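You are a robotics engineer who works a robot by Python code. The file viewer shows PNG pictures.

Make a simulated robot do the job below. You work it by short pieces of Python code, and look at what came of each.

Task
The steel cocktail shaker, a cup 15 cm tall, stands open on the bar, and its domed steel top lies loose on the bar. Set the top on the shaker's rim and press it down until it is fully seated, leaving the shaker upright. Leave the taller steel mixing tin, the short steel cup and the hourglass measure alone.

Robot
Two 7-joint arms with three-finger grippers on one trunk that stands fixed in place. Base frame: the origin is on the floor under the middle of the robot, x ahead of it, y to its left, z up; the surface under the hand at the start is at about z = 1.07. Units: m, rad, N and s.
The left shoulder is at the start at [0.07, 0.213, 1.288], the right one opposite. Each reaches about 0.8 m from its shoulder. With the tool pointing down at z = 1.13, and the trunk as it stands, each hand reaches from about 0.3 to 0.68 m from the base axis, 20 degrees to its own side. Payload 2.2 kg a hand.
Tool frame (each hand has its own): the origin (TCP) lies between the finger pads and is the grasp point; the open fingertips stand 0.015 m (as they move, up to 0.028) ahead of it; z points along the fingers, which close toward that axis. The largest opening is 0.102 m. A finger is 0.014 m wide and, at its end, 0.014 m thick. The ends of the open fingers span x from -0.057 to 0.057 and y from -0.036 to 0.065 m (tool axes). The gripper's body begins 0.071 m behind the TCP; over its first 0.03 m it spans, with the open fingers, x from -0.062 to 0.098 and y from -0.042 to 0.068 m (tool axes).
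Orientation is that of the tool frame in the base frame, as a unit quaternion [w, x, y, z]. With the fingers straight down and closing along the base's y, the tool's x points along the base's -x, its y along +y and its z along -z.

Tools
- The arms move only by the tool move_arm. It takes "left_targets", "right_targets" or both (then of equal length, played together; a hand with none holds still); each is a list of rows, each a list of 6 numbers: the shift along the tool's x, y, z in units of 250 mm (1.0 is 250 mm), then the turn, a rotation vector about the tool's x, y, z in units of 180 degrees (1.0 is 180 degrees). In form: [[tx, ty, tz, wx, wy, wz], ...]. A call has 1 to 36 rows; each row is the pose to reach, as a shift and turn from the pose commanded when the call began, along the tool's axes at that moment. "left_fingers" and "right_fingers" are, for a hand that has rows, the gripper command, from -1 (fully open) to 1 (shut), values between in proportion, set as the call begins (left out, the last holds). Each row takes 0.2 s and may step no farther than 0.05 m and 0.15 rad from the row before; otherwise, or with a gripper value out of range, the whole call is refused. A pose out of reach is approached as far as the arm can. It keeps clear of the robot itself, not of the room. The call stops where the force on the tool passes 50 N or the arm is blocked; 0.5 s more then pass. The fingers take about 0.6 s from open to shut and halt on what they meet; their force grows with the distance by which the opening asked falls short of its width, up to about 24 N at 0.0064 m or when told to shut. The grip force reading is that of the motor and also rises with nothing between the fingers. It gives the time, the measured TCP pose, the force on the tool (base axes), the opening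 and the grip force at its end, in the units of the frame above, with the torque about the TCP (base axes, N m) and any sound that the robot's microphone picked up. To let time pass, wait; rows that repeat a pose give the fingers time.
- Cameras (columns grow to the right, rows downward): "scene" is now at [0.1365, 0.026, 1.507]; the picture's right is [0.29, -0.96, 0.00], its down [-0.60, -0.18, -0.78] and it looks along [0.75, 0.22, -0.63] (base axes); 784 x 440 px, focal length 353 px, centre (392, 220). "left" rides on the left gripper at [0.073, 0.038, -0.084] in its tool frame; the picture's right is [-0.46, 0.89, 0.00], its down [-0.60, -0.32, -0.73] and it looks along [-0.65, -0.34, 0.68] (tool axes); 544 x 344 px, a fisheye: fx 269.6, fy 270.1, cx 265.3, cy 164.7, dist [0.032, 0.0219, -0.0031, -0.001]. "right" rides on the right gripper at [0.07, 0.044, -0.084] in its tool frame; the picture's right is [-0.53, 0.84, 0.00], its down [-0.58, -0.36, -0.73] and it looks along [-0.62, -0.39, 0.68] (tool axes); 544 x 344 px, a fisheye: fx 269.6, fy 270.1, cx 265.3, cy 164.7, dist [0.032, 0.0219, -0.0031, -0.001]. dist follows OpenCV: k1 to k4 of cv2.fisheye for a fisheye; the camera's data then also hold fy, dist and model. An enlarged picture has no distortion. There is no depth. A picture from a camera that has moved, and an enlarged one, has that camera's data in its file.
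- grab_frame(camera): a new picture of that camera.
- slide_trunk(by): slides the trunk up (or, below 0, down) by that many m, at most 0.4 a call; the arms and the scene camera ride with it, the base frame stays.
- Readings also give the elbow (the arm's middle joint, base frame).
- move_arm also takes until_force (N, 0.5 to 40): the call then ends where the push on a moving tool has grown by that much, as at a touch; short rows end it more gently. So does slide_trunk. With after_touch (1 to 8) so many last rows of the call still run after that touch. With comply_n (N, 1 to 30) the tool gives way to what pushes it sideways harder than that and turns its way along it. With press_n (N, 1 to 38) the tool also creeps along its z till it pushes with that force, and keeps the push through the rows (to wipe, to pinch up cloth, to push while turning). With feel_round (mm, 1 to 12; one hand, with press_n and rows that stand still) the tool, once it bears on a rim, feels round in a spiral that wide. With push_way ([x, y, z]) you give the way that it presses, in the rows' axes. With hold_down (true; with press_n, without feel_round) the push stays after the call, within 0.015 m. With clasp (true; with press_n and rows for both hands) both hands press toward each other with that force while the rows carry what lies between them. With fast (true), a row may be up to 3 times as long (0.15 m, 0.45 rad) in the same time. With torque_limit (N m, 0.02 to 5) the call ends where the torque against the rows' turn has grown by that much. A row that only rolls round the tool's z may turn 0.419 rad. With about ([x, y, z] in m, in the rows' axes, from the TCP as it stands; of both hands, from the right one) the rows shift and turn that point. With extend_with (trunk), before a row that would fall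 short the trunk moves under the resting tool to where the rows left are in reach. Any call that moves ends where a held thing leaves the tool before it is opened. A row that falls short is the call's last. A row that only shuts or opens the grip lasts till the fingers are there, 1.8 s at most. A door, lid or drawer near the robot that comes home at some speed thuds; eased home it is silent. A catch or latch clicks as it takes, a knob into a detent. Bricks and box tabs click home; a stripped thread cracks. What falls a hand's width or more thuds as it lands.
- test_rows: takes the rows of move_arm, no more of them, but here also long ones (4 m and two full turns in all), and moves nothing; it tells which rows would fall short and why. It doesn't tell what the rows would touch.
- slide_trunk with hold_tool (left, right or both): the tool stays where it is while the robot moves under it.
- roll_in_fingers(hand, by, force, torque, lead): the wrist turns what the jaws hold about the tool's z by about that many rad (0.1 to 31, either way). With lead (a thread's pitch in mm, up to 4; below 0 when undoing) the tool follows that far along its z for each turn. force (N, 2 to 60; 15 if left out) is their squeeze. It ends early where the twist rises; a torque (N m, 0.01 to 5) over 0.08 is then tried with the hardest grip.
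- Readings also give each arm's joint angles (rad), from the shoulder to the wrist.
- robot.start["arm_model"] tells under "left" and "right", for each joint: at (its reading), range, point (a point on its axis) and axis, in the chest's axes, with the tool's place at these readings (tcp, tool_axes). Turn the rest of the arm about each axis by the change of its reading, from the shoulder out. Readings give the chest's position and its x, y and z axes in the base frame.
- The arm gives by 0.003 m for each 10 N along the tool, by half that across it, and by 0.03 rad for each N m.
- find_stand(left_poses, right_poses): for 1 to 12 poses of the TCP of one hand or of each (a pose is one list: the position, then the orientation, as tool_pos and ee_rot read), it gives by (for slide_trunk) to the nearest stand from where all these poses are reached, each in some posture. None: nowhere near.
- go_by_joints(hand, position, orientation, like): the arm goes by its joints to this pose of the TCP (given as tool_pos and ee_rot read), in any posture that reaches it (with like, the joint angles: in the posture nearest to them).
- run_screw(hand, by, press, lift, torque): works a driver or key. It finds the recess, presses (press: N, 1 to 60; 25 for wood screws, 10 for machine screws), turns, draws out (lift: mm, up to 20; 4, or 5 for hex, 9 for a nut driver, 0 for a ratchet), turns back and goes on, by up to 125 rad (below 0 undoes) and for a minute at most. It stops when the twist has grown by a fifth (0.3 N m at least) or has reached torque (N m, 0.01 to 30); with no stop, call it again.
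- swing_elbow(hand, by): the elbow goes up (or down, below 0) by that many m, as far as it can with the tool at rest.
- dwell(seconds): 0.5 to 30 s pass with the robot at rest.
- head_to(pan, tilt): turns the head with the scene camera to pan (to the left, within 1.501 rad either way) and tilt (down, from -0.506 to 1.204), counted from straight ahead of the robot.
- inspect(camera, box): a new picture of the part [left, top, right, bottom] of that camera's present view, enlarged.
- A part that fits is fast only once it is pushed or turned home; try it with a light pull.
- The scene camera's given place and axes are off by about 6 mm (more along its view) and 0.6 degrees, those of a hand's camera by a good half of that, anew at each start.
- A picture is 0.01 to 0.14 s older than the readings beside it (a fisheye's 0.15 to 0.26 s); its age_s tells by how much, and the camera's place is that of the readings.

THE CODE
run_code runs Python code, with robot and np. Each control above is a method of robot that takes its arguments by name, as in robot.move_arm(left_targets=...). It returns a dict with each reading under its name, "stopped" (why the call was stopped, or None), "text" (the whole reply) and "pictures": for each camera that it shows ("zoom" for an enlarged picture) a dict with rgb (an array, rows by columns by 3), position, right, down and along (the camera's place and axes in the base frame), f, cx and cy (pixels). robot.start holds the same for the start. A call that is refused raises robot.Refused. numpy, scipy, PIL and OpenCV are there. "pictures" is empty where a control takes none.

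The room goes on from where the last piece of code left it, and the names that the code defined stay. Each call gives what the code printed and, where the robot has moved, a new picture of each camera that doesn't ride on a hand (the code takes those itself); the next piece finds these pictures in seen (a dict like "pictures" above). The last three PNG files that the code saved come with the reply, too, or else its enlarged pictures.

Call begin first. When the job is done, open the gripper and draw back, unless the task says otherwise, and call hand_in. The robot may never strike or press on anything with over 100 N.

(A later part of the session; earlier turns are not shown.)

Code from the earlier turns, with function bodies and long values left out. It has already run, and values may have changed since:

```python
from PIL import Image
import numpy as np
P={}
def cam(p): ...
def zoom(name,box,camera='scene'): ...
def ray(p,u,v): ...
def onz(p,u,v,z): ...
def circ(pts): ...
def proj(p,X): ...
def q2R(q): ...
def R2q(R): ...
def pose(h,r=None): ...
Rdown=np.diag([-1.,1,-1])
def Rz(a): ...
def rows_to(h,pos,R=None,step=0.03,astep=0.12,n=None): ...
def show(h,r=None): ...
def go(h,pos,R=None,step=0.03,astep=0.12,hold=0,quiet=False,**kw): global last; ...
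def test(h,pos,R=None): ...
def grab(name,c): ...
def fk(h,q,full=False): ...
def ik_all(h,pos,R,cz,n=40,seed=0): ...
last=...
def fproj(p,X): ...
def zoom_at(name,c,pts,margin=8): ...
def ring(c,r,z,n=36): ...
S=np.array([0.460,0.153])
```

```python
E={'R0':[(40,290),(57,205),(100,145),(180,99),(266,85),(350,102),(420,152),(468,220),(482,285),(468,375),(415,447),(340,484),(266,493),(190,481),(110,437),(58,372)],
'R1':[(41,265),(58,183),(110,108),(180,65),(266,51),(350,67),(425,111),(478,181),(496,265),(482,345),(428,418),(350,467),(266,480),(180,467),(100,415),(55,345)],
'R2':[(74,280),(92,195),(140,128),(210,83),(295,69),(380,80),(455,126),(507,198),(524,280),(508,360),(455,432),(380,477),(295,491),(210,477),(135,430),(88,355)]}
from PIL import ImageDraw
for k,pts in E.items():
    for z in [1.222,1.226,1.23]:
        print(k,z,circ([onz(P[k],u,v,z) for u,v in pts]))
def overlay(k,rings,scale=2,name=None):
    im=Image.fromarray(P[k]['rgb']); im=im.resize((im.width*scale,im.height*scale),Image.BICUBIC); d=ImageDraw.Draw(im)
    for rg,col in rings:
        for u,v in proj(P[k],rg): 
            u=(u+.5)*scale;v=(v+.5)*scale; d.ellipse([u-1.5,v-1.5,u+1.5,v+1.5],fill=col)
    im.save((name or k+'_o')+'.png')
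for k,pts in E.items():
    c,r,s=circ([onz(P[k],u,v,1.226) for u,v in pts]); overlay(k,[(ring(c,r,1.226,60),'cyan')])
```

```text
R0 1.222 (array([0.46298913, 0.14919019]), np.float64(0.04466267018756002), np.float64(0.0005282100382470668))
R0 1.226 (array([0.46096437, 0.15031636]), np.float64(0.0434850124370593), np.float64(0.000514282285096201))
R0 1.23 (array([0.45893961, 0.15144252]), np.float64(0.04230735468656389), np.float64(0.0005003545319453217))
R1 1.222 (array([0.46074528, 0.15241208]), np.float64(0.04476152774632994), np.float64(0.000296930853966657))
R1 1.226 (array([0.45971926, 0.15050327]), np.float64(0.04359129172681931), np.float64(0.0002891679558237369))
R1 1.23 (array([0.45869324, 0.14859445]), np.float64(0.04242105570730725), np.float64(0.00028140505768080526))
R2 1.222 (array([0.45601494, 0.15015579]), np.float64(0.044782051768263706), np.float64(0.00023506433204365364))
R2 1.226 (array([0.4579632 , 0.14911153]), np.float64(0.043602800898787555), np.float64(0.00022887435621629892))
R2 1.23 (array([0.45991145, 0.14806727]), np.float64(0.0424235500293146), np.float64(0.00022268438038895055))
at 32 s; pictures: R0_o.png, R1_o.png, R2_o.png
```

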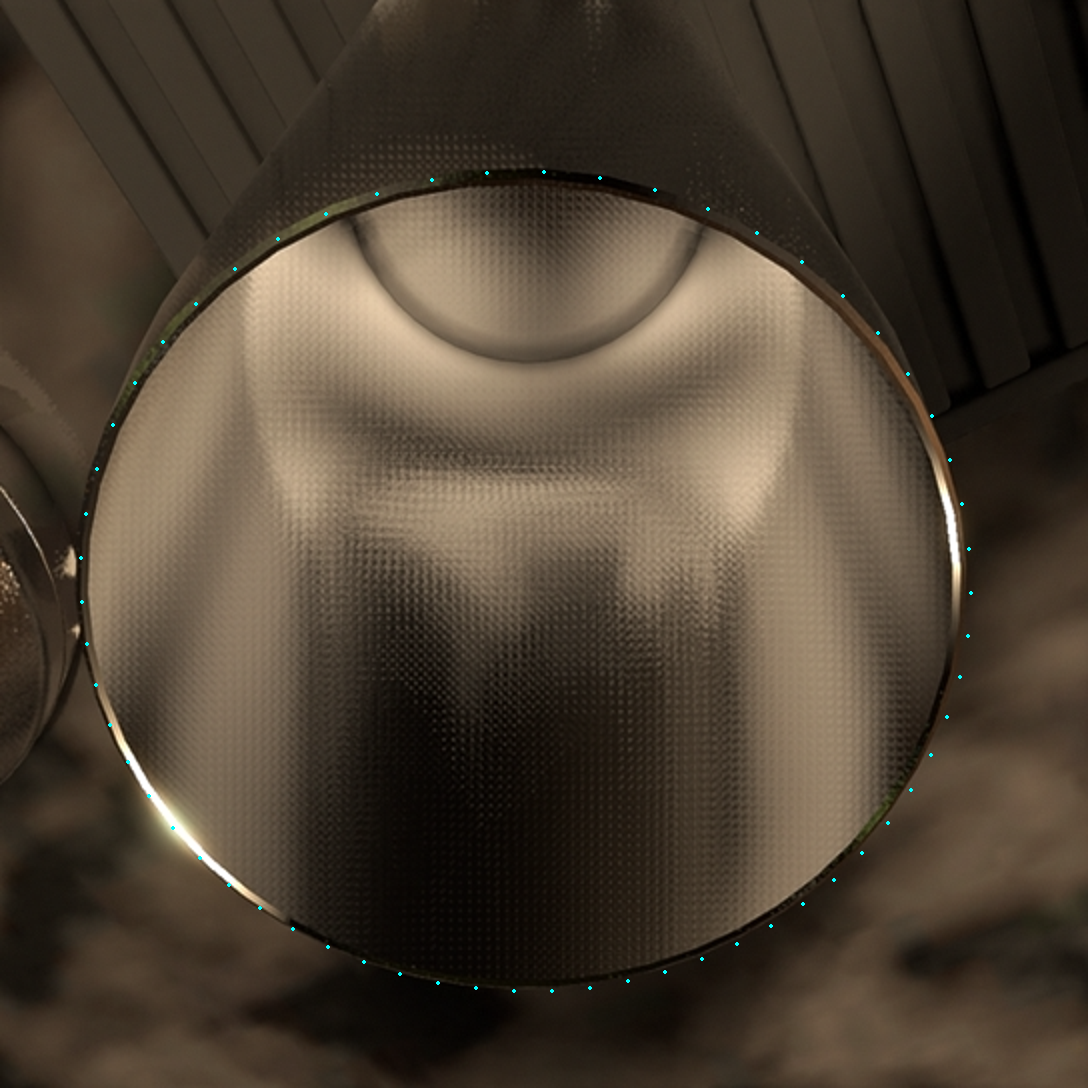

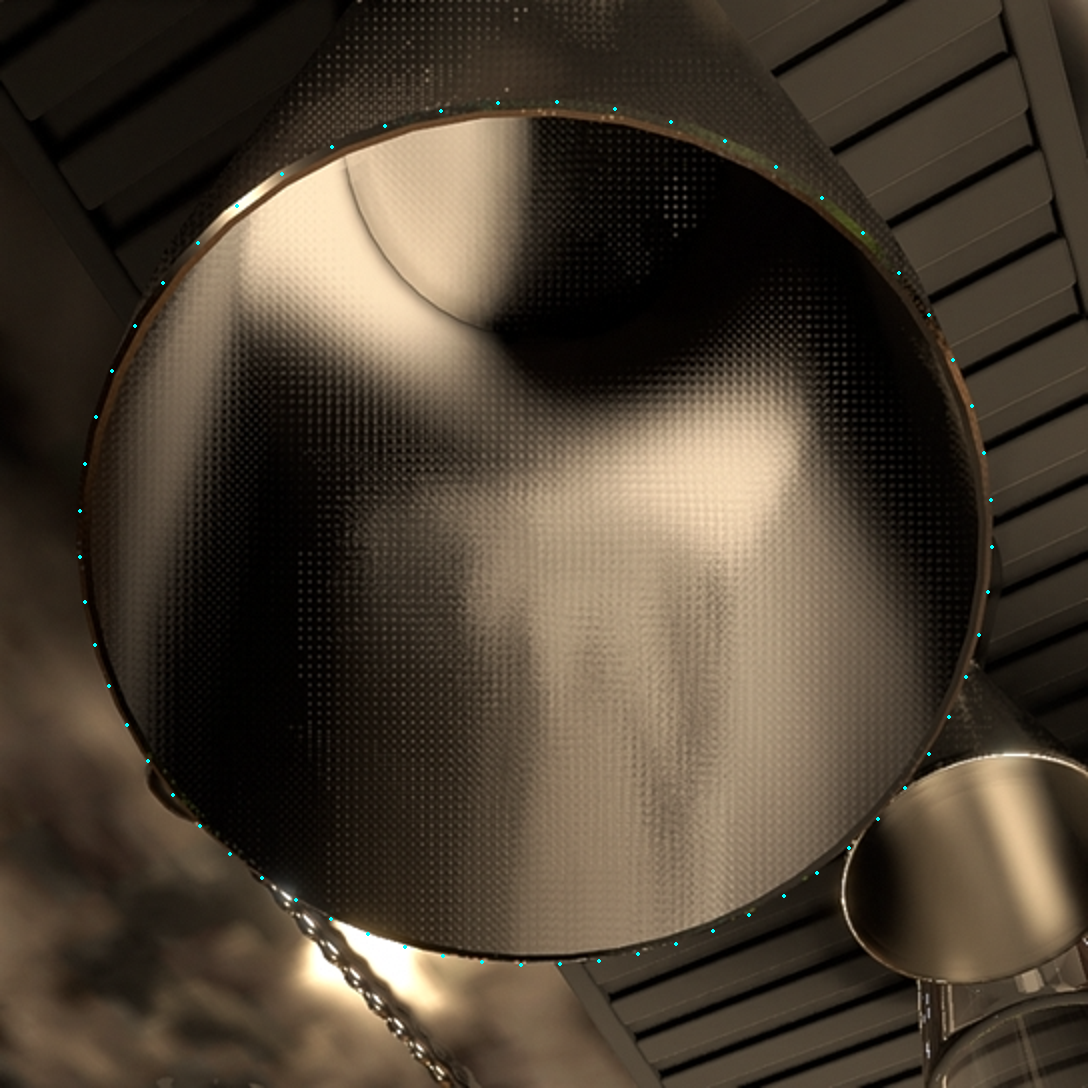

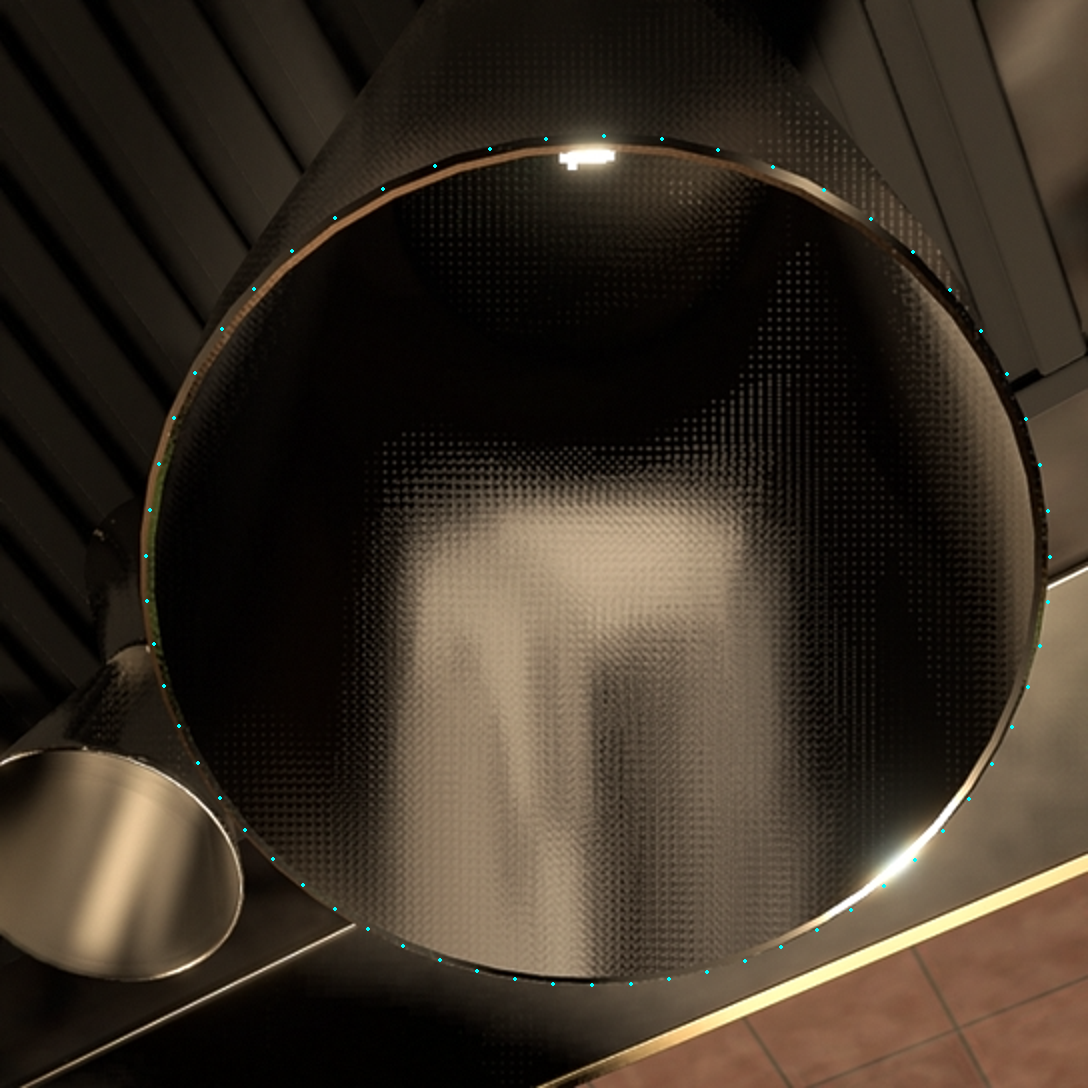

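```python
S=np.array([0.4593,0.1497]); T=np.array([0.459,0.001])
go('left',[S[0],S[1],1.30],Rdown,hold=0)
go('left',[T[0],T[1],1.30],Rdown,hold=0)
go('left',[T[0],T[1],1.20],Rdown,hold=3,step=0.02); print(last['left_joint angles'])
zoom_at('T0','left',np.r_[ring(T,0.046,1.07),ring(T,0.03,1.135)])
```

```text
left stopped None t 37.7 pos [0.4596, 0.1515, 1.2993] q [-0.002, 0.002, 1.0, 0.001] F [0.3, 0.5, -0.7] T [0.03, 0.0, -0.03] w 0.1 gf 0.1
left stopped None t 39.4 pos [0.4583, -0.0015, 1.3012] q [-0.003, 0.0, 1.0, 0.001] F [0.6, -1.0, 0.0] T [0.02, 0.02, 0.04] w 0.1 gf 0.1
left stopped None t 41.2 pos [0.4603, 0.0025, 1.1996] q [0.003, -0.004, 1.0, 0.001] F [0.0, -0.1, -0.4] T [0.01, -0.04, -0.02] w 0.1 gf 0.0
[1.852, 0.244, -1.841, 1.609, -1.307, 1.367, -1.831]
at 41 s; pictures: scene, T0.png
```

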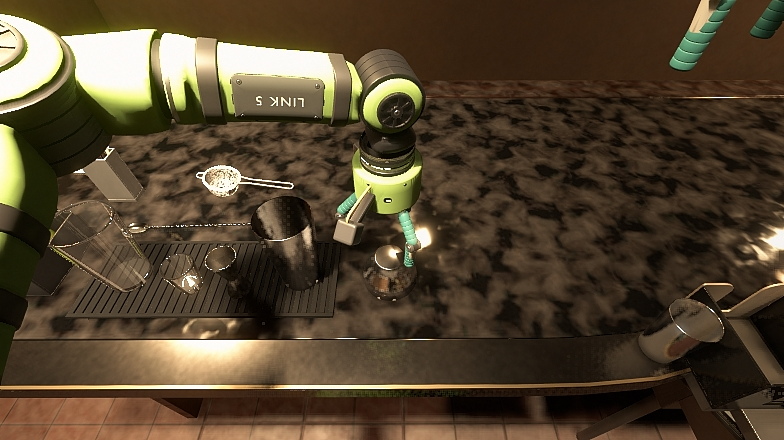

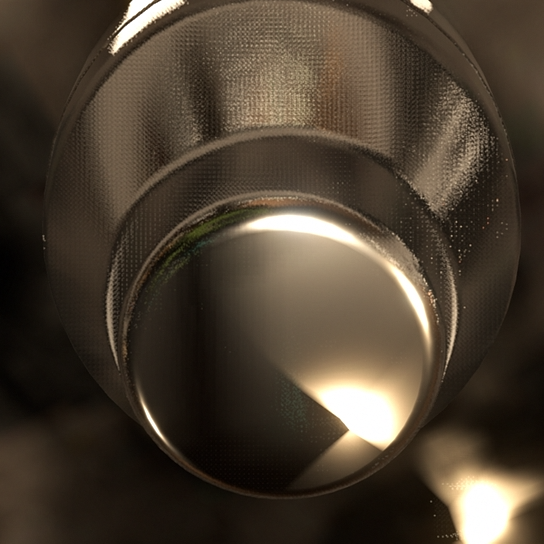

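```python
p=P['T0']
capE=[(127,350),(145,275),(200,220),(280,198),(360,218),(420,275),(441,350),(422,425),(360,480),(280,498),(200,479),(145,422)]
for z in [1.125,1.13,1.135,1.14]: print('cap',z,circ([onz(p,u,v,z) for u,v in capE]))
neckE=[(105,310),(115,230),(165,168),(220,139),(280,130),(350,141),(410,178),(450,240),(460,310)]
for z in [1.11,1.115,1.12,1.125]: print('neck',z,circ([onz(p,u,v,z) for u,v in neckE]))
skE=[(45,230),(60,125),(100,50),(70,340),(522,235),(505,130),(465,52),(497,340)]
for z in [1.08,1.085,1.09,1.095]: print('sk',z,circ([onz(p,u,v,z) for u,v in skE]))
# observer pose
def obs_pose(campos,yaw,tilt):
    # tool z tilted 'tilt' from straight down toward heading yaw; camera beneath/behind
    hd=np.array([np.cos(yaw),np.sin(yaw),0]); z=np.sin(tilt)*hd+np.cos(tilt)*np.array([0,0,-1.])
    c=-np.cos(tilt)*hd+np.sin(tilt)*np.array([0,0,-1.])
    a=np.arctan2(0.044,0.07); s=np.cross(z,c)
    x=np.cos(a)*c-np.sin(a)*s; y=np.cross(z,x); R=np.c_[x,y,z]
    return np.array(campos)-R@np.array([0.07,0.044,-0.084]),R
for cp,yaw,tilt in [([0.44,-0.27,1.22],1.5,0.85),([0.43,-0.10,1.235],1.45,0.95)]:
    pos,R=obs_pose(cp,yaw,tilt); print(pos); test('right',pos,R); ik_all('right',pos,R,1.387,n=10)
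print(last['right_joint angles'])
```

```text
cap 1.125 (array([ 4.64777928e-01, -2.20825061e-04]), np.float64(0.027750354645864693), np.float64(0.0003224954114313629))
cap 1.13 (array([0.46234391, 0.00107335]), np.float64(0.026887470483990563), np.float64(0.0003124675690361208))
cap 1.135 (array([0.4599099 , 0.00236753]), np.float64(0.026024586322116093), np.float64(0.0003024397266408453))
cap 1.14 (array([0.45747588, 0.00366171]), np.float64(0.02516170216024616), np.float64(0.00029241188424561707))
neck 1.11 (array([ 4.64140756e-01, -1.89031285e-04]), np.float64(0.032693860167089986), np.float64(0.0002428920060219581))
neck 1.115 (array([0.46193254, 0.00099382]), np.float64(0.03176400066291045), np.float64(0.0002359838147243908))
neck 1.12 (array([0.45972433, 0.00217667]), np.float64(0.030834141158723377), np.float64(0.00022907562342685278))
neck 1.125 (array([0.45751612, 0.00335952]), np.float64(0.0299042816545354), np.float64(0.0002221674321293144))
sk 1.08 (array([ 0.46597576, -0.00108089]), np.float64(0.04922558294575654), np.float64(0.0005745380796370692))
sk 1.085 (array([ 4.64044858e-01, -4.87985282e-05]), np.float64(0.04802962612005725), np.float64(0.0005605794285282998))
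sk 1.09 (array([0.46211396, 0.00098329]), np.float64(0.04683366929435849), np.float64(0.0005466207774195238))
sk 1.095 (array([0.46018306, 0.00201538]), np.float64(0.04563771246866032), np.float64(0.0005326621263107523))
[ 0.448324   -0.15261975  1.22667736]
every row is in reach
[ 1.87  1.14 -2.    1.92 -0.75  0.85  1.46] margin 0.56 elbow [ 0.22 -0.48  1.42]
[-0.82  2.22  0.5   1.92 -0.22  0.69  1.03] margin 0.33 elbow [ 0.23 -0.45  1.5 ]
[ 0.91  1.06 -0.79  1.92 -1.2   1.23  1.76] margin 0.6 elbow [ 0.21 -0.47  1.3 ]
[-0.69  2.48  0.19  1.92 -2.82 -0.7  -2.57] margin 0.04 elbow [ 0.25 -0.39  1.55]
[ 0.79  0.98 -0.61  1.92  1.86 -1.33 -1.35] margin 0.6 elbow [ 0.21 -0.46  1.28]
[0.444029   0.01557216 1.2533919 ]
right hand would fall short: row 13, 14, 15, 16, 17, 18 (row 13: the arm would meet the other arm; short by 0.018 m and 0.105 rad; another posture of the arm reaches the last pose; with extend_with the robot looks for a place from which the rows are in reach)
[ 2.    0.7  -2.13  2.02 -0.69  0.33  1.76] margin 0.43 elbow [ 0.3  -0.39  1.48]
[-1.04  2.5   0.87  2.02 -0.32  0.28  1.44] margin 0.06 elbow [ 0.3  -0.38  1.5 ]
[ 1.15  0.73 -1.09  2.02 -1.51  0.96  2.27] margin 0.49 elbow [ 0.3  -0.39  1.3 ]
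[ 2.27  0.49 -2.5   2.02 -2.6  -0.3  -2.48] margin 0.06 elbow [ 0.29 -0.34  1.55]
[ 0.85  0.53 -0.69  2.02  1.45 -1.29 -0.88] margin 0.49 elbow [ 0.29 -0.35  1.23]
[2.634, 0.838, -1.888, 1.634, 2.316, -2.011, 0.853]
at 41 s; pictures: scene
```

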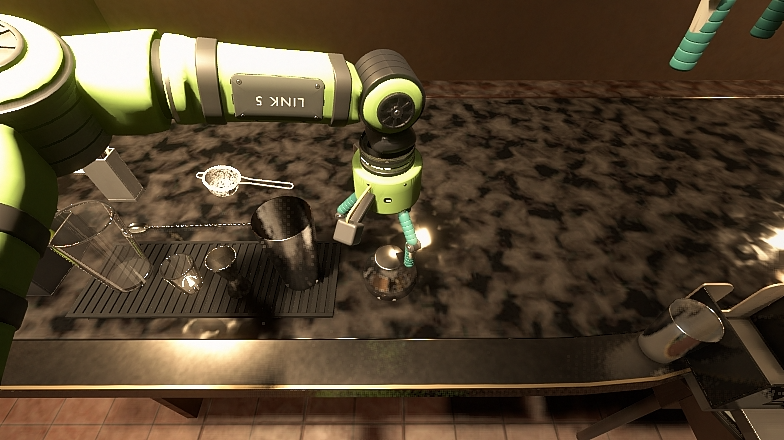

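```python
T=np.array([0.4595,0.0018])
pos,R=obs_pose([0.46,-0.28,1.19],1.57,0.80); print(pos)
test('right',pos+[0,-0.03,0.2],R)
go('right',pos+[0,-0.03,0.2],R); print(last['right_joint angles'],last['right_elbow'])
test('right',pos+[0,0,0.03],R)
```

```text
[ 0.46009386 -0.16213834  1.19078771]
every row is in reach
right stopped None t 45.6 pos [0.4619, -0.1923, 1.3909] q [-0.34, 0.806, -0.446, -0.187] F [-0.1, -0.4, -0.3] T [-0.02, -0.01, 0.01] w 0.0996 gf 0.0
[1.976, 1.079, -1.607, 1.625, 2.436, -1.408, -1.504] [0.2269, -0.466, 1.4499]
every row is in reach
at 46 s; pictures: scene
```

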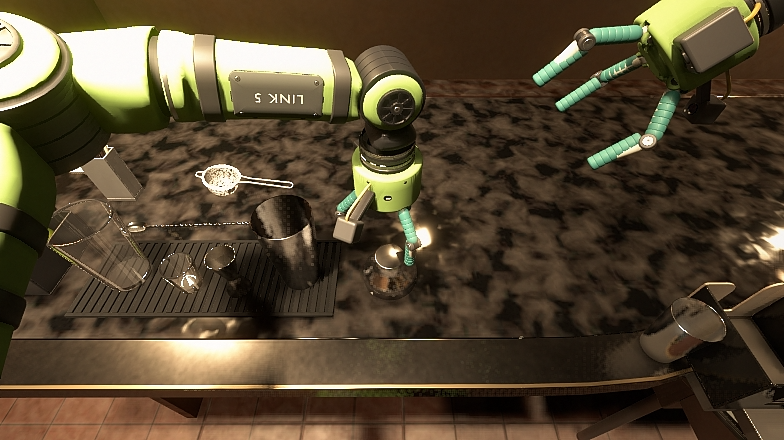

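```python
go('right',pos+[0,0,0.08],R,step=0.025); print(last['right_joint angles'],last['right_elbow'])
go('right',pos+[0,0,0.0],R,step=0.015,hold=2); print(last['right_joint angles'],last['right_elbow'])
grab('O1','right')
zoom_at('O1z','right',np.r_[ring(T,0.06,1.07),ring(T,0.06,1.15)],margin=4)
```

```text
right stopped None t 47.0 pos [0.46, -0.1605, 1.2673] q [-0.34, 0.806, -0.447, -0.186] F [0.9, 0.3, -1.1] T [-0.04, -0.02, 0.0] w 0.0996 gf 0.1
[1.754, 1.11, -1.71, 1.815, 2.316, -1.094, -1.593] [0.2292, -0.4709, 1.4141]
right stopped None t 48.9 pos [0.4602, -0.1652, 1.1923] q [-0.343, 0.806, -0.443, -0.189] F [0.2, 0.0, -0.1] T [0.01, -0.01, -0.05] w 0.0996 gf 0.1
[1.569, 1.112, -1.723, 1.792, 2.272, -0.986, -1.737] [0.2302, -0.4716, 1.3801]
at 49 s; pictures: scene, O1.png, O1z.png
```

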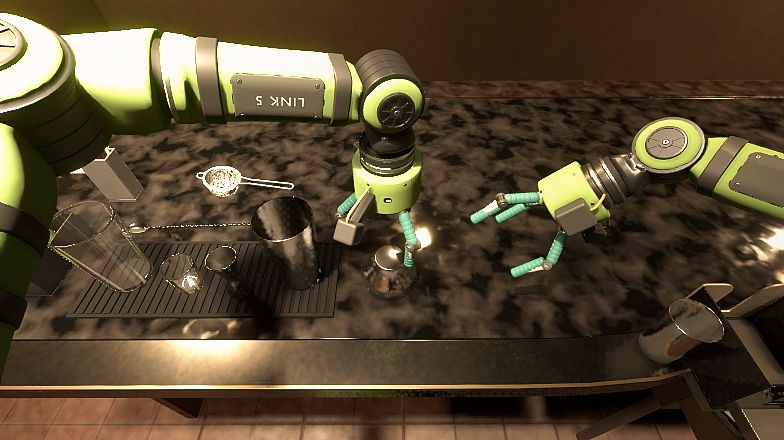

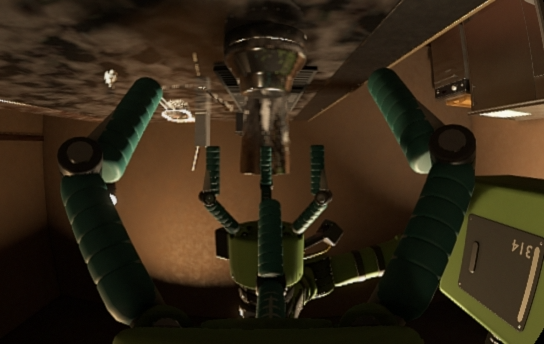

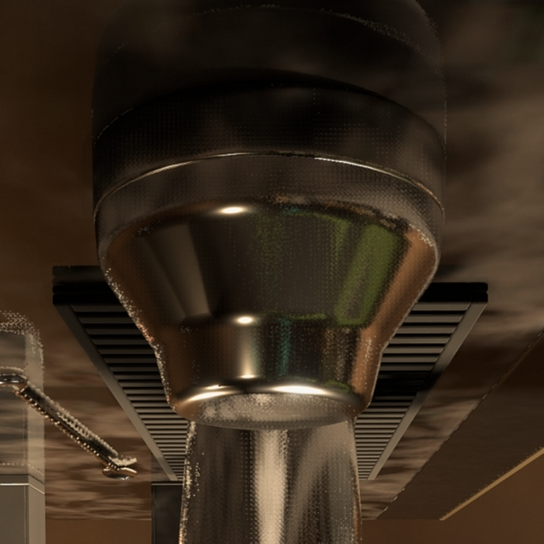

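```python
def ony(p,u,v,y):
    d=ray(p,u,v); return p['position']+d*(y-p['position'][1])/d[1]
p=P['O1z']
for nm,l,r_ in [('bot',(92,170),(446,170)),('step',(94,222),(445,220)),('band',(99,262),(440,258)),('neck',(157,355),(384,352)),('cap',(170,403),(371,400))]:
    a=ony(p,*l,T[1]);b=ony(p,*r_,T[1]); print(nm,np.round((a+b)/2,4),'r',round(np.linalg.norm(a-b)/2,4))
for nm,uv,r_ in [('bot',(270,85),.045),('step',(270,152),.0455),('band',(270,203),.044),('neck',(270,317),.029),('cap',(270,388),.025)]:
    print(nm,ony(p,*uv,T[1]-r_))
def upright(k,scale=1):
    im=Image.fromarray(P[k]['rgb'][::-1,::-1].copy())
    a=np.array(im).astype(float)/255; im=Image.fromarray((255*a**0.7).astype(np.uint8))
    if scale!=1: im=im.resize((int(im.width*scale),int(im.height*scale)),Image.BICUBIC)
    im.save(k+'.png')
zoom_at('F0','right',np.r_[ring(T,0.07,1.16),ring(T,0.07,1.26)],margin=4); upright('F0')
last=robot.move_arm(left_targets=[[0]*6]*4,left_fingers=-0.1); show('left')
zoom_at('F1','right',np.r_[ring(T,0.07,1.16),ring(T,0.07,1.26)],margin=4); upright('F1')
last=robot.move_arm(left_targets=[[0]*6]*4,left_fingers=-0.8); show('left')
zoom_at('F2','right',np.r_[ring(T,0.07,1.16),ring(T,0.07,1.26)],margin=4); upright('F2')
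```

```text
bot [0.4607 0.0018 1.068 ] r 0.0463
step [0.4606 0.0018 1.0811] r 0.046
band [0.4606 0.0018 1.0911] r 0.0448
neck [0.4603 0.0018 1.1153] r 0.03
cap [0.4603 0.0018 1.1278] r 0.0266
bot [ 0.46068557 -0.0432      1.06898981]
step [ 0.46068151 -0.0437      1.08355041]
band [ 0.46067122 -0.0422      1.09391154]
neck [ 0.46060283 -0.0272      1.11434328]
cap [ 0.46058036 -0.0232      1.13000431]
left stopped None t 50.3 pos [0.4617, 0.0016, 1.2009] q [0.004, -0.005, 1.0, 0.0] F [-0.9, -0.1, -0.1] T [0.03, 0.03, 0.02] w 0.0545 gf 0.1
left stopped None t 51.7 pos [0.4616, 0.0016, 1.2009] q [0.004, -0.005, 1.0, 0.0] F [0.1, -0.3, 0.0] T [-0.01, -0.02, -0.02] w 0.0892 gf 0.1
at 52 s; pictures: scene, F0.png, F1.png, F2.png
```

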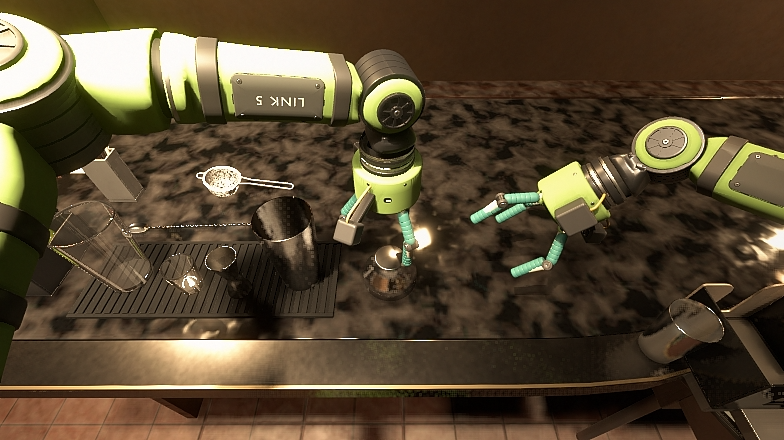

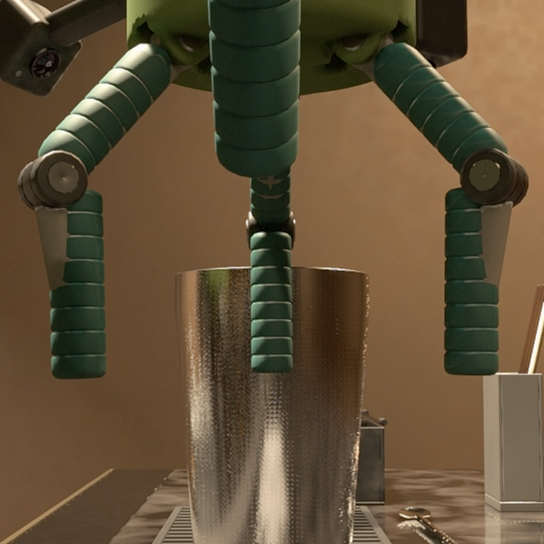

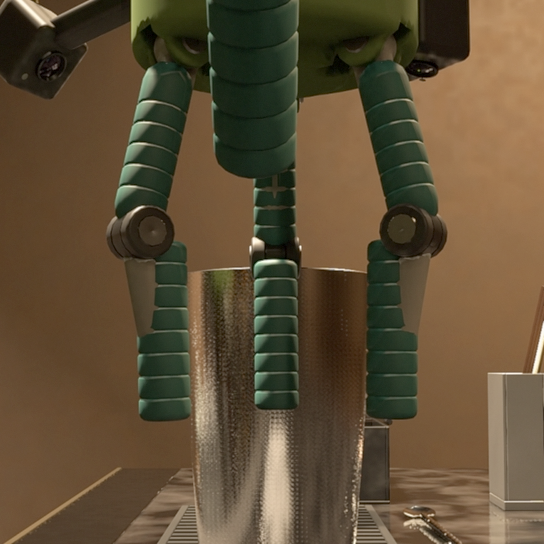

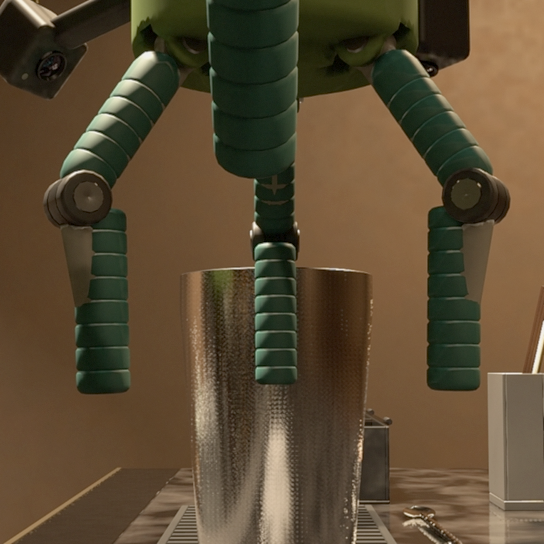

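```python
p=P['F0']
for u,v,y in [(78,378,0.0025-0.029-0.007),(472,375,0.0025-0.029-0.007),(272,373,0.0025+0.058-0.007)]:
    print(ony(p,543-u,543-v,y))
last=robot.move_arm(left_targets=[[0]*6]*3,left_fingers=-1); show('left')
go('left',[T[0],T[1],1.15],Rdown,step=0.015,hold=2)
go('left',[T[0],T[1],1.122],Rdown,step=0.01,hold=2,until_force=5)
grab('G0','left')
zoom_at('G0s','right',np.r_[ring(T,0.07,1.07),ring(T,0.07,1.16)],margin=4); upright('G0s')
zoom_at('G0z','left',np.r_[ring(T,0.07,1.08),ring(T,0.03,1.135)],margin=4)
```

```text
[ 0.4118939  -0.0335      1.18516473]
[ 0.5104154  -0.0335      1.18595725]
[0.46001983 0.0535     1.18516487]
left stopped None t 52.7 pos [0.4617, 0.0016, 1.2009] q [0.004, -0.005, 1.0, 0.0] F [0.2, -0.2, 0.2] T [0.02, 0.01, 0.0] w 0.0999 gf 0.1
left stopped None t 54.0 pos [0.459, 0.0027, 1.1487] q [-0.002, 0.002, 1.0, 0.001] F [0.0, -0.6, 0.2] T [-0.02, -0.02, 0.0] w 0.0999 gf 0.1
left stopped None t 55.6 pos [0.4586, 0.0015, 1.1218] q [0.003, 0.0, 1.0, -0.003] F [0.8, -1.0, -0.1] T [-0.01, 0.02, 0.01] w 0.0999 gf 0.0
at 56 s; pictures: scene, G0.png, G0s.png, G0z.png
```

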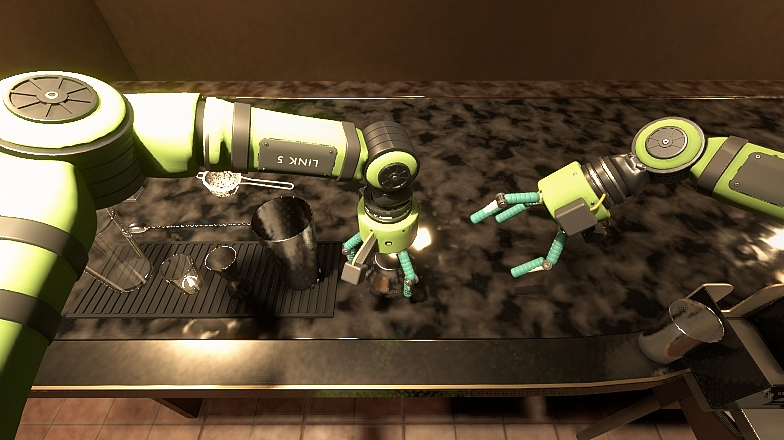

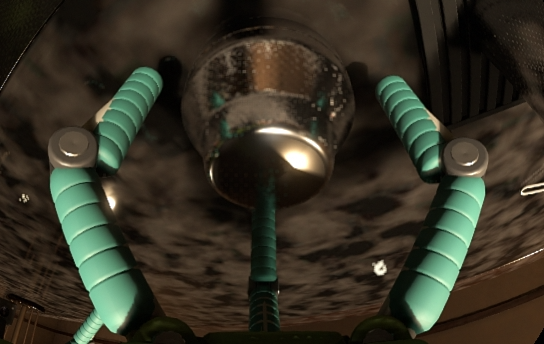

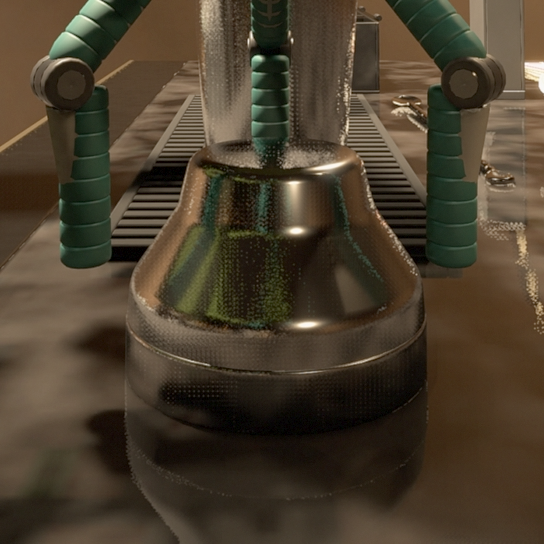

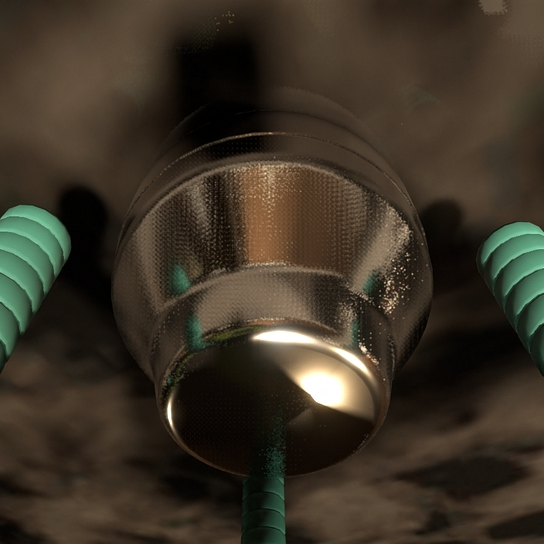

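```python
T=np.array([0.4603,0.002])
go('left',[T[0],T[1],1.112],Rdown,step=0.01,hold=2,until_force=5)
go('left',[T[0],T[1],1.094],Rdown,step=0.006,hold=2,until_force=4)
zoom_at('G1s','right',np.r_[ring(T,0.07,1.07),ring(T,0.07,1.16)],margin=4); upright('G1s')
zoom_at('G1z','left',np.r_[ring(T,0.07,1.08),ring(T,0.03,1.135)],margin=4)
```

```text
left stopped None t 56.7 pos [0.4601, 0.0017, 1.1126] q [-0.002, 0.001, 1.0, 0.001] F [0.9, -1.3, -0.1] T [0.01, -0.01, -0.04] w 0.0999 gf 0.0
left stopped None t 58.1 pos [0.4606, 0.0019, 1.0932] q [-0.002, 0.001, 1.0, 0.001] F [-0.9, 0.7, -0.2] T [0.0, 0.01, 0.04] w 0.0999 gf 0.0
at 58 s; pictures: scene, G1s.png, G1z.png
```

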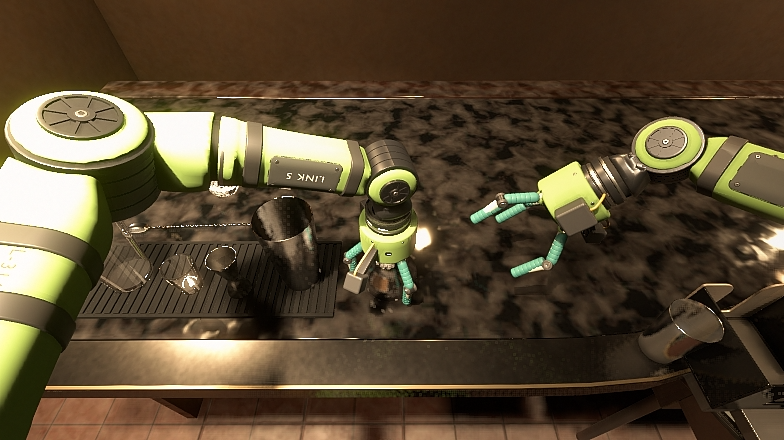

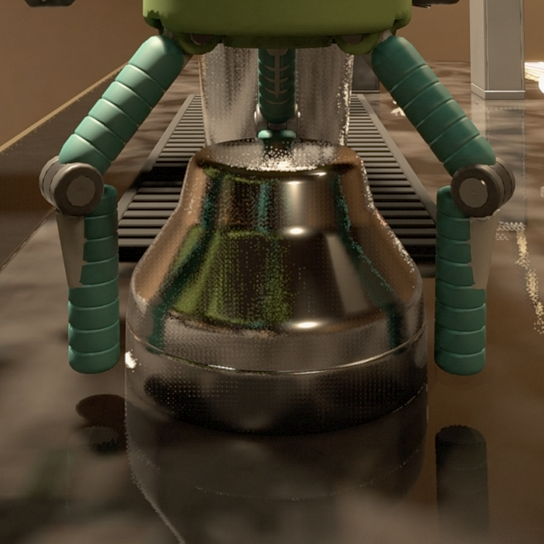

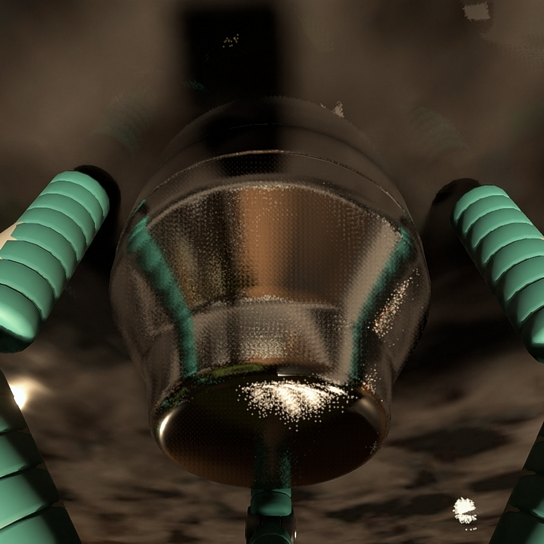

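```python
last=robot.move_arm(left_targets=[[0]*6]*3,left_fingers=-0.8); show('left')
last=robot.move_arm(left_targets=[[0]*6]*4,left_fingers=1); show('left')
zoom_at('G2s','right',np.r_[ring(T,0.07,1.07),ring(T,0.07,1.16)],margin=4); upright('G2s')
grip_z=pose('left')[0][2]
p0,R0=pose('left')
go('left',p0+[0,0,0.03],None,step=0.008,hold=3); print(last['text'])
zoom_at('G3s','right',np.r_[ring(T,0.07,1.07),ring(T,0.07,1.18)],margin=4); upright('G3s')
```

```text
left stopped None t 59.1 pos [0.4604, 0.0019, 1.093] q [-0.001, 0.001, 1.0, 0.001] F [0.7, 0.2, -0.6] T [0.01, 0.01, -0.01] w 0.0902 gf 0.0
left stopped None t 60.3 pos [0.4604, 0.0016, 1.0934] q [-0.001, 0.001, 1.0, 0.0] F [-0.6, -0.1, 1.1] T [0.03, -0.02, -0.01] w 0.0881 gf 23.9
left stopped None t 61.8 pos [0.4601, 0.0023, 1.1228] q [-0.001, 0.001, 1.0, 0.0] F [-0.4, -0.5, -1.8] T [-0.02, 0.02, 0.01] w 0.0881 gf 23.8
time: 61.8
left_tool_pos: [0.4601, 0.0023, 1.1228]
left_ee_rot: [-0.001, 0.001, 1.0, 0.0]
left_force: [-0.4, -0.5, -1.8]
left_mean force: [-0.43, -0.16, -0.65]
left_wrist_torque: [-0.02, 0.02, 0.01]
left_grip_width: 0.0881
left_grip_force: 23.8
left_joint angles: [1.731, 0.211, -1.955, 1.592, -1.41, 1.223, -1.822]
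left_elbow: [0.3706, 0.2525, 1.4274]
right_tool_pos: [0.4605, -0.1651, 1.1923]
right_ee_rot: [-0.343, 0.806, -0.443, -0.189]
right_force: [0.1, 0.9, 0.8]
right_mean force: [-0.15, -0.08, -0.36]
right_wrist_torque: [0.01, 0.0, 0.01]
right_grip_width: 0.0996
right_grip_force: 0.1
right_joint angles: [1.571, 1.11, -1.733, 1.791, 2.276, -0.981, -1.744]
right_elbow: [0.2294, -0.472, 1.3843]
left joints allow a turn about the tool's z of: [1.047, -5.061]
trunk travel left (down, up): [-0.925, 0.015]
chest position: [-0.0008, 0.0, 1.3894]
chest axes: [[1.0, 0.0, -0.0001], [0.0, 1.0, 0.0], [0.0001, 0.0, 1.0]]
head pan, tilt: [0.0, 0.852]
at 62 s; pictures: scene, G2s.png, G3s.png
```

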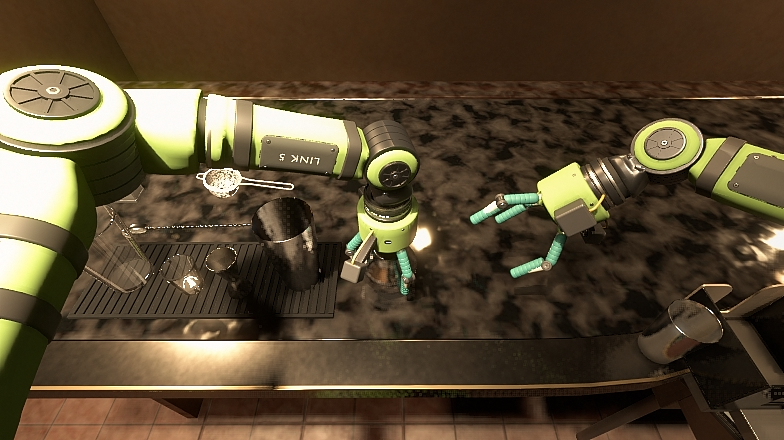

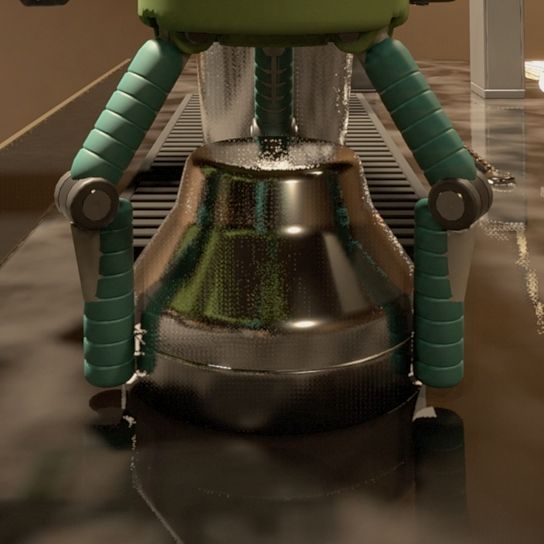

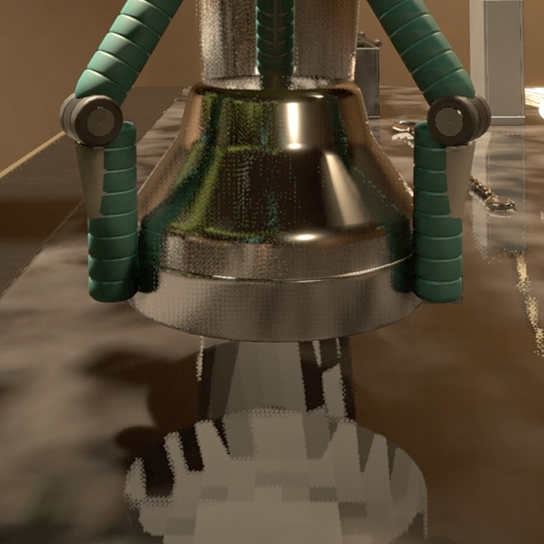

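```python
go('left',[T[0],T[1],1.29],Rdown,step=0.02,hold=2)
zoom_at('U1','right',np.r_[ring(T,0.06,1.25),ring(T,0.06,1.33)],margin=4); upright('U1')
grab('U1f','right'); upright('U1f')
```

```text
left stopped stopped in row 7 (left hand): the held thing left the tool; the commanded pose is now the measured one t 63.5 pos [0.4606, 0.0038, 1.209] q [0.001, -0.001, 1.0, -0.003] F [-0.8, 0.4, -0.5] T [0.01, -0.03, -0.01] w 0.0023 gf 8.7
at 64 s; pictures: scene, U1.png, U1f.png
```

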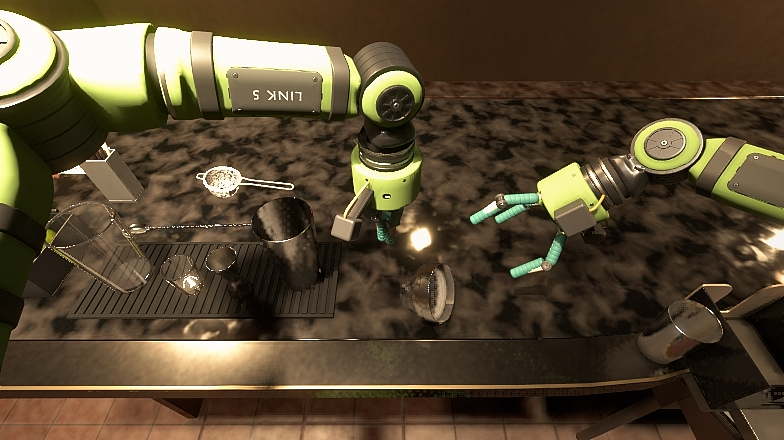

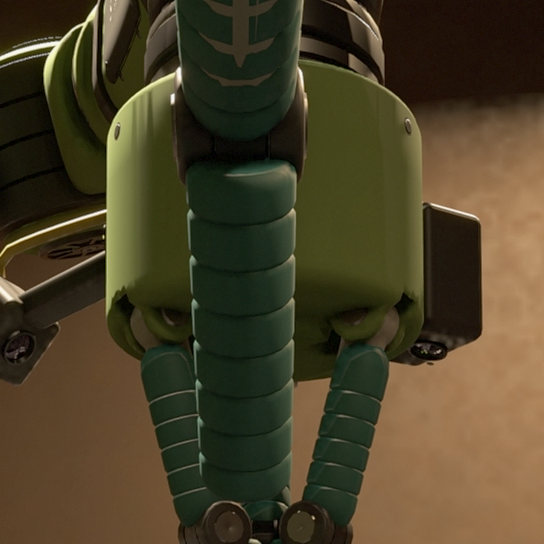

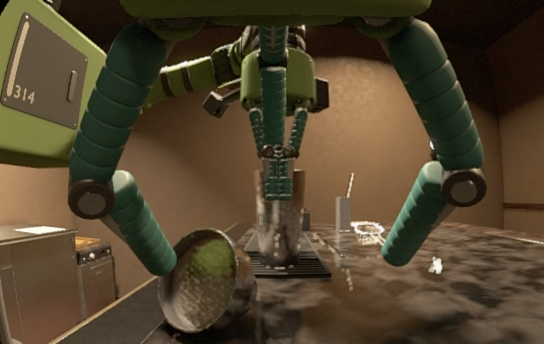

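```python
print(last['text'])
last=robot.dwell(seconds=0.5)
p=grab('D1','scene')
zoom('D1z',[340,230,520,340])
grab('D1r','right'); upright('D1r')
```

```text
time: 63.5
left_tool_pos: [0.4606, 0.0038, 1.209]
left_ee_rot: [0.001, -0.001, 1.0, -0.003]
left_force: [-0.8, 0.4, -0.5]
left_wrist_torque: [0.01, -0.03, -0.01]
left_grip_width: 0.0023
left_grip_force: 8.7
left_joint angles: [1.864, 0.25, -1.834, 1.611, -1.292, 1.374, -1.845]
left_elbow: [0.3602, 0.2603, 1.4705]
right_tool_pos: [0.4622, -0.1658, 1.1921]
right_ee_rot: [-0.342, 0.807, -0.443, -0.19]
right_force: [0.3, 0.5, -0.1]
right_wrist_torque: [-0.01, 0.0, 0.0]
right_grip_width: 0.0996
right_grip_force: 0.1
right_joint angles: [1.571, 1.11, -1.733, 1.791, 2.276, -0.981, -1.744]
right_elbow: [0.2294, -0.472, 1.3843]
left joints allow a turn about the tool's z of: [1.047, -5.236]
trunk travel left (down, up): [-0.927, 0.013]
chest position: [-0.0001, 0.0009, 1.3896]
chest axes: [[1.0, 0.0, -0.0005], [0.0, 1.0, 0.0], [0.0005, 0.0, 1.0]]
head pan, tilt: [0.0, 0.852]
heard: thud
stopped in row 7 (left hand): the held thing left the tool; the commanded pose is now the measured one
D1z {'position': array([ 0.132, -0.   ,  1.594]), 'right': array([-1.e-04, -1.e+00,  0.e+00]), 'down': array([-7.519e-01,  1.000e-04, -6.593e-01]), 'along': array([ 6.593e-01, -1.000e-04, -7.519e-01]), 'f': 1412.3, 'cx': 240.0, 'cy': -40.0, 'age_s': 0.037} (440, 784, 3)
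at 66 s; pictures: scene, D1.png, D1z.png, D1r.png
```

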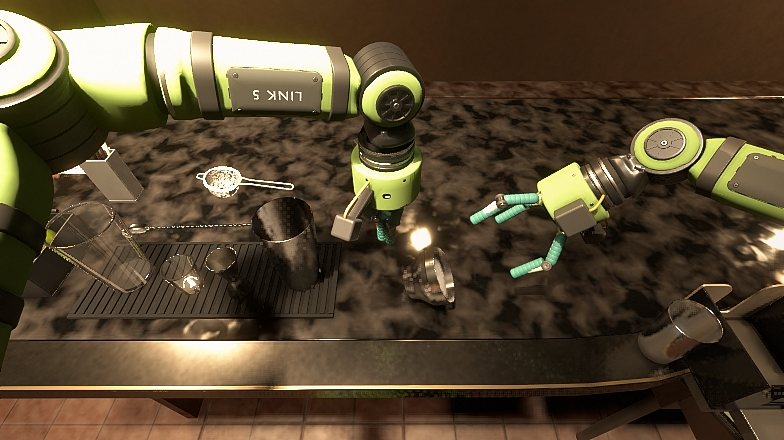

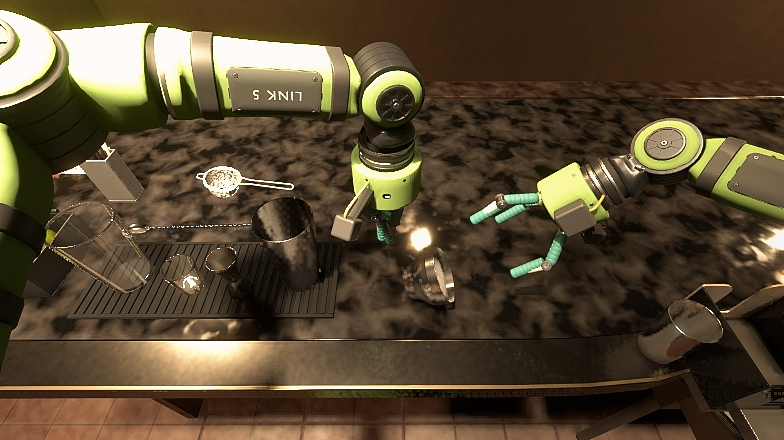

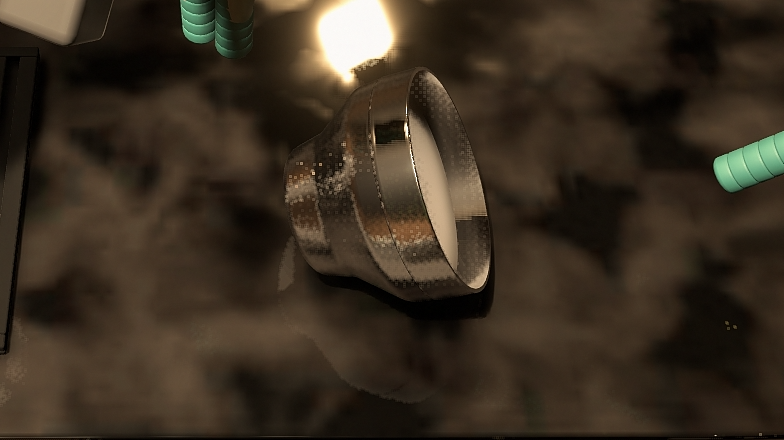

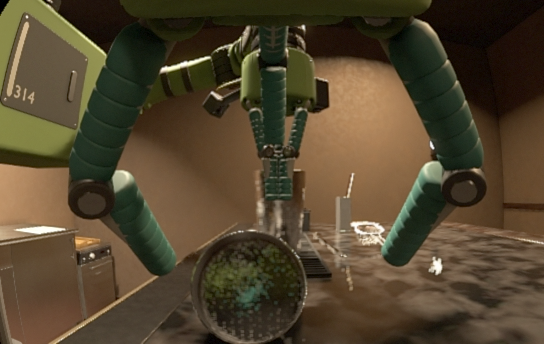

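```python
ims=[]
for i in range(4):
    last=robot.dwell(seconds=0.5)
    r=robot.inspect(camera='scene',box=[340,230,520,340]); ims.append(r['pictures']['zoom']['rgb'][::2,::2]); print(r.get('time'),last['time'])
Image.fromarray(np.vstack([np.hstack(ims[:2]),np.hstack(ims[2:])])).save('seq.png')
```

```text
None 66.8
None 67.3
None 67.8
None 68.3
at 68 s; pictures: scene, seq.png
```

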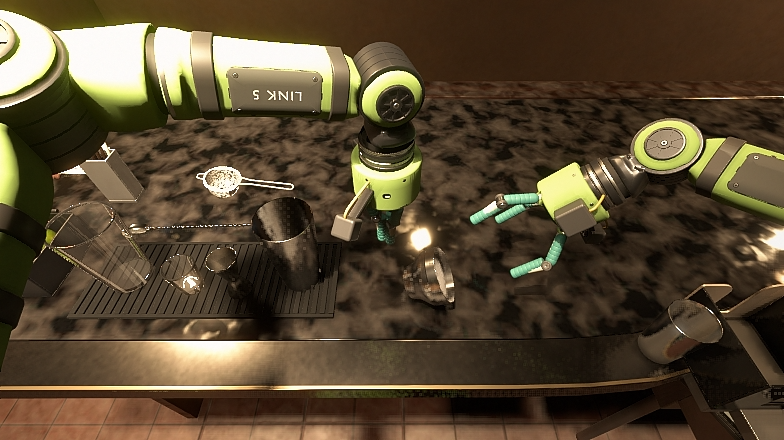

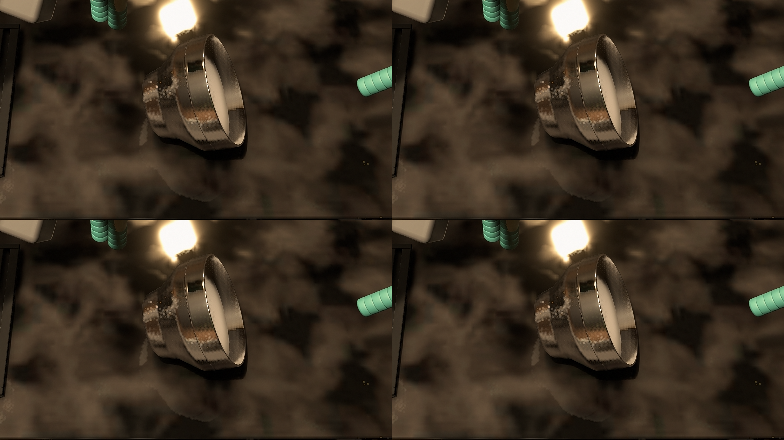

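```python
for k,edge,step_,tips in [('G2s',(275,434),(275,373),[(107,388),(440,388)]),('G3s',(275,340),(275,281),[(112,303),(438,303)])]:
    p=P[k]; tz=p['tool']['left'][0]
    e=ony(p,543-edge[0],543-edge[1],tz[1]-0.0458); s=ony(p,543-step_[0],543-step_[1],tz[1]-0.0458)
    print(k,'edge-tcp',e[2]-tz[2],'step-tcp',s[2]-tz[2],[ony(p,543-u,543-v,tz[1]-0.026-0.007)[2]-tz[2] for u,v in tips])
a=np.hstack([P[k]['rgb'][::-1,::-1][(v-200):(v+70)] for k,v in [('G2s',388),('G3s',303)]])
Image.fromarray((255*(a/255.)**0.6).astype(np.uint8)).resize((1632,405),Image.BICUBIC).save('cmp.png')
C0=np.array([0.445,-0.06,1.115])
sph=np.array([C0+0.06*np.array(d) for d in [(1,0,0),(-1,0,0),(0,1,0),(0,-1,0),(0,0,1),(0,0,-1)]])
zoom_at('D2s','scene',sph,margin=2)
zoom_at('D2r','right',sph,margin=2)
```

```text
G2s edge-tcp -0.02422717603818092 step-tcp -0.00910578557134012 [np.float64(-0.01872943345082123), np.float64(-0.01859990083457741)]
G3s edge-tcp -0.024302471964190664 step-tcp -0.009334745200659356 [np.float64(-0.019344197671662622), np.float64(-0.01923530025896425)]
at 68 s; pictures: cmp.png, D2s.png, D2r.png
```

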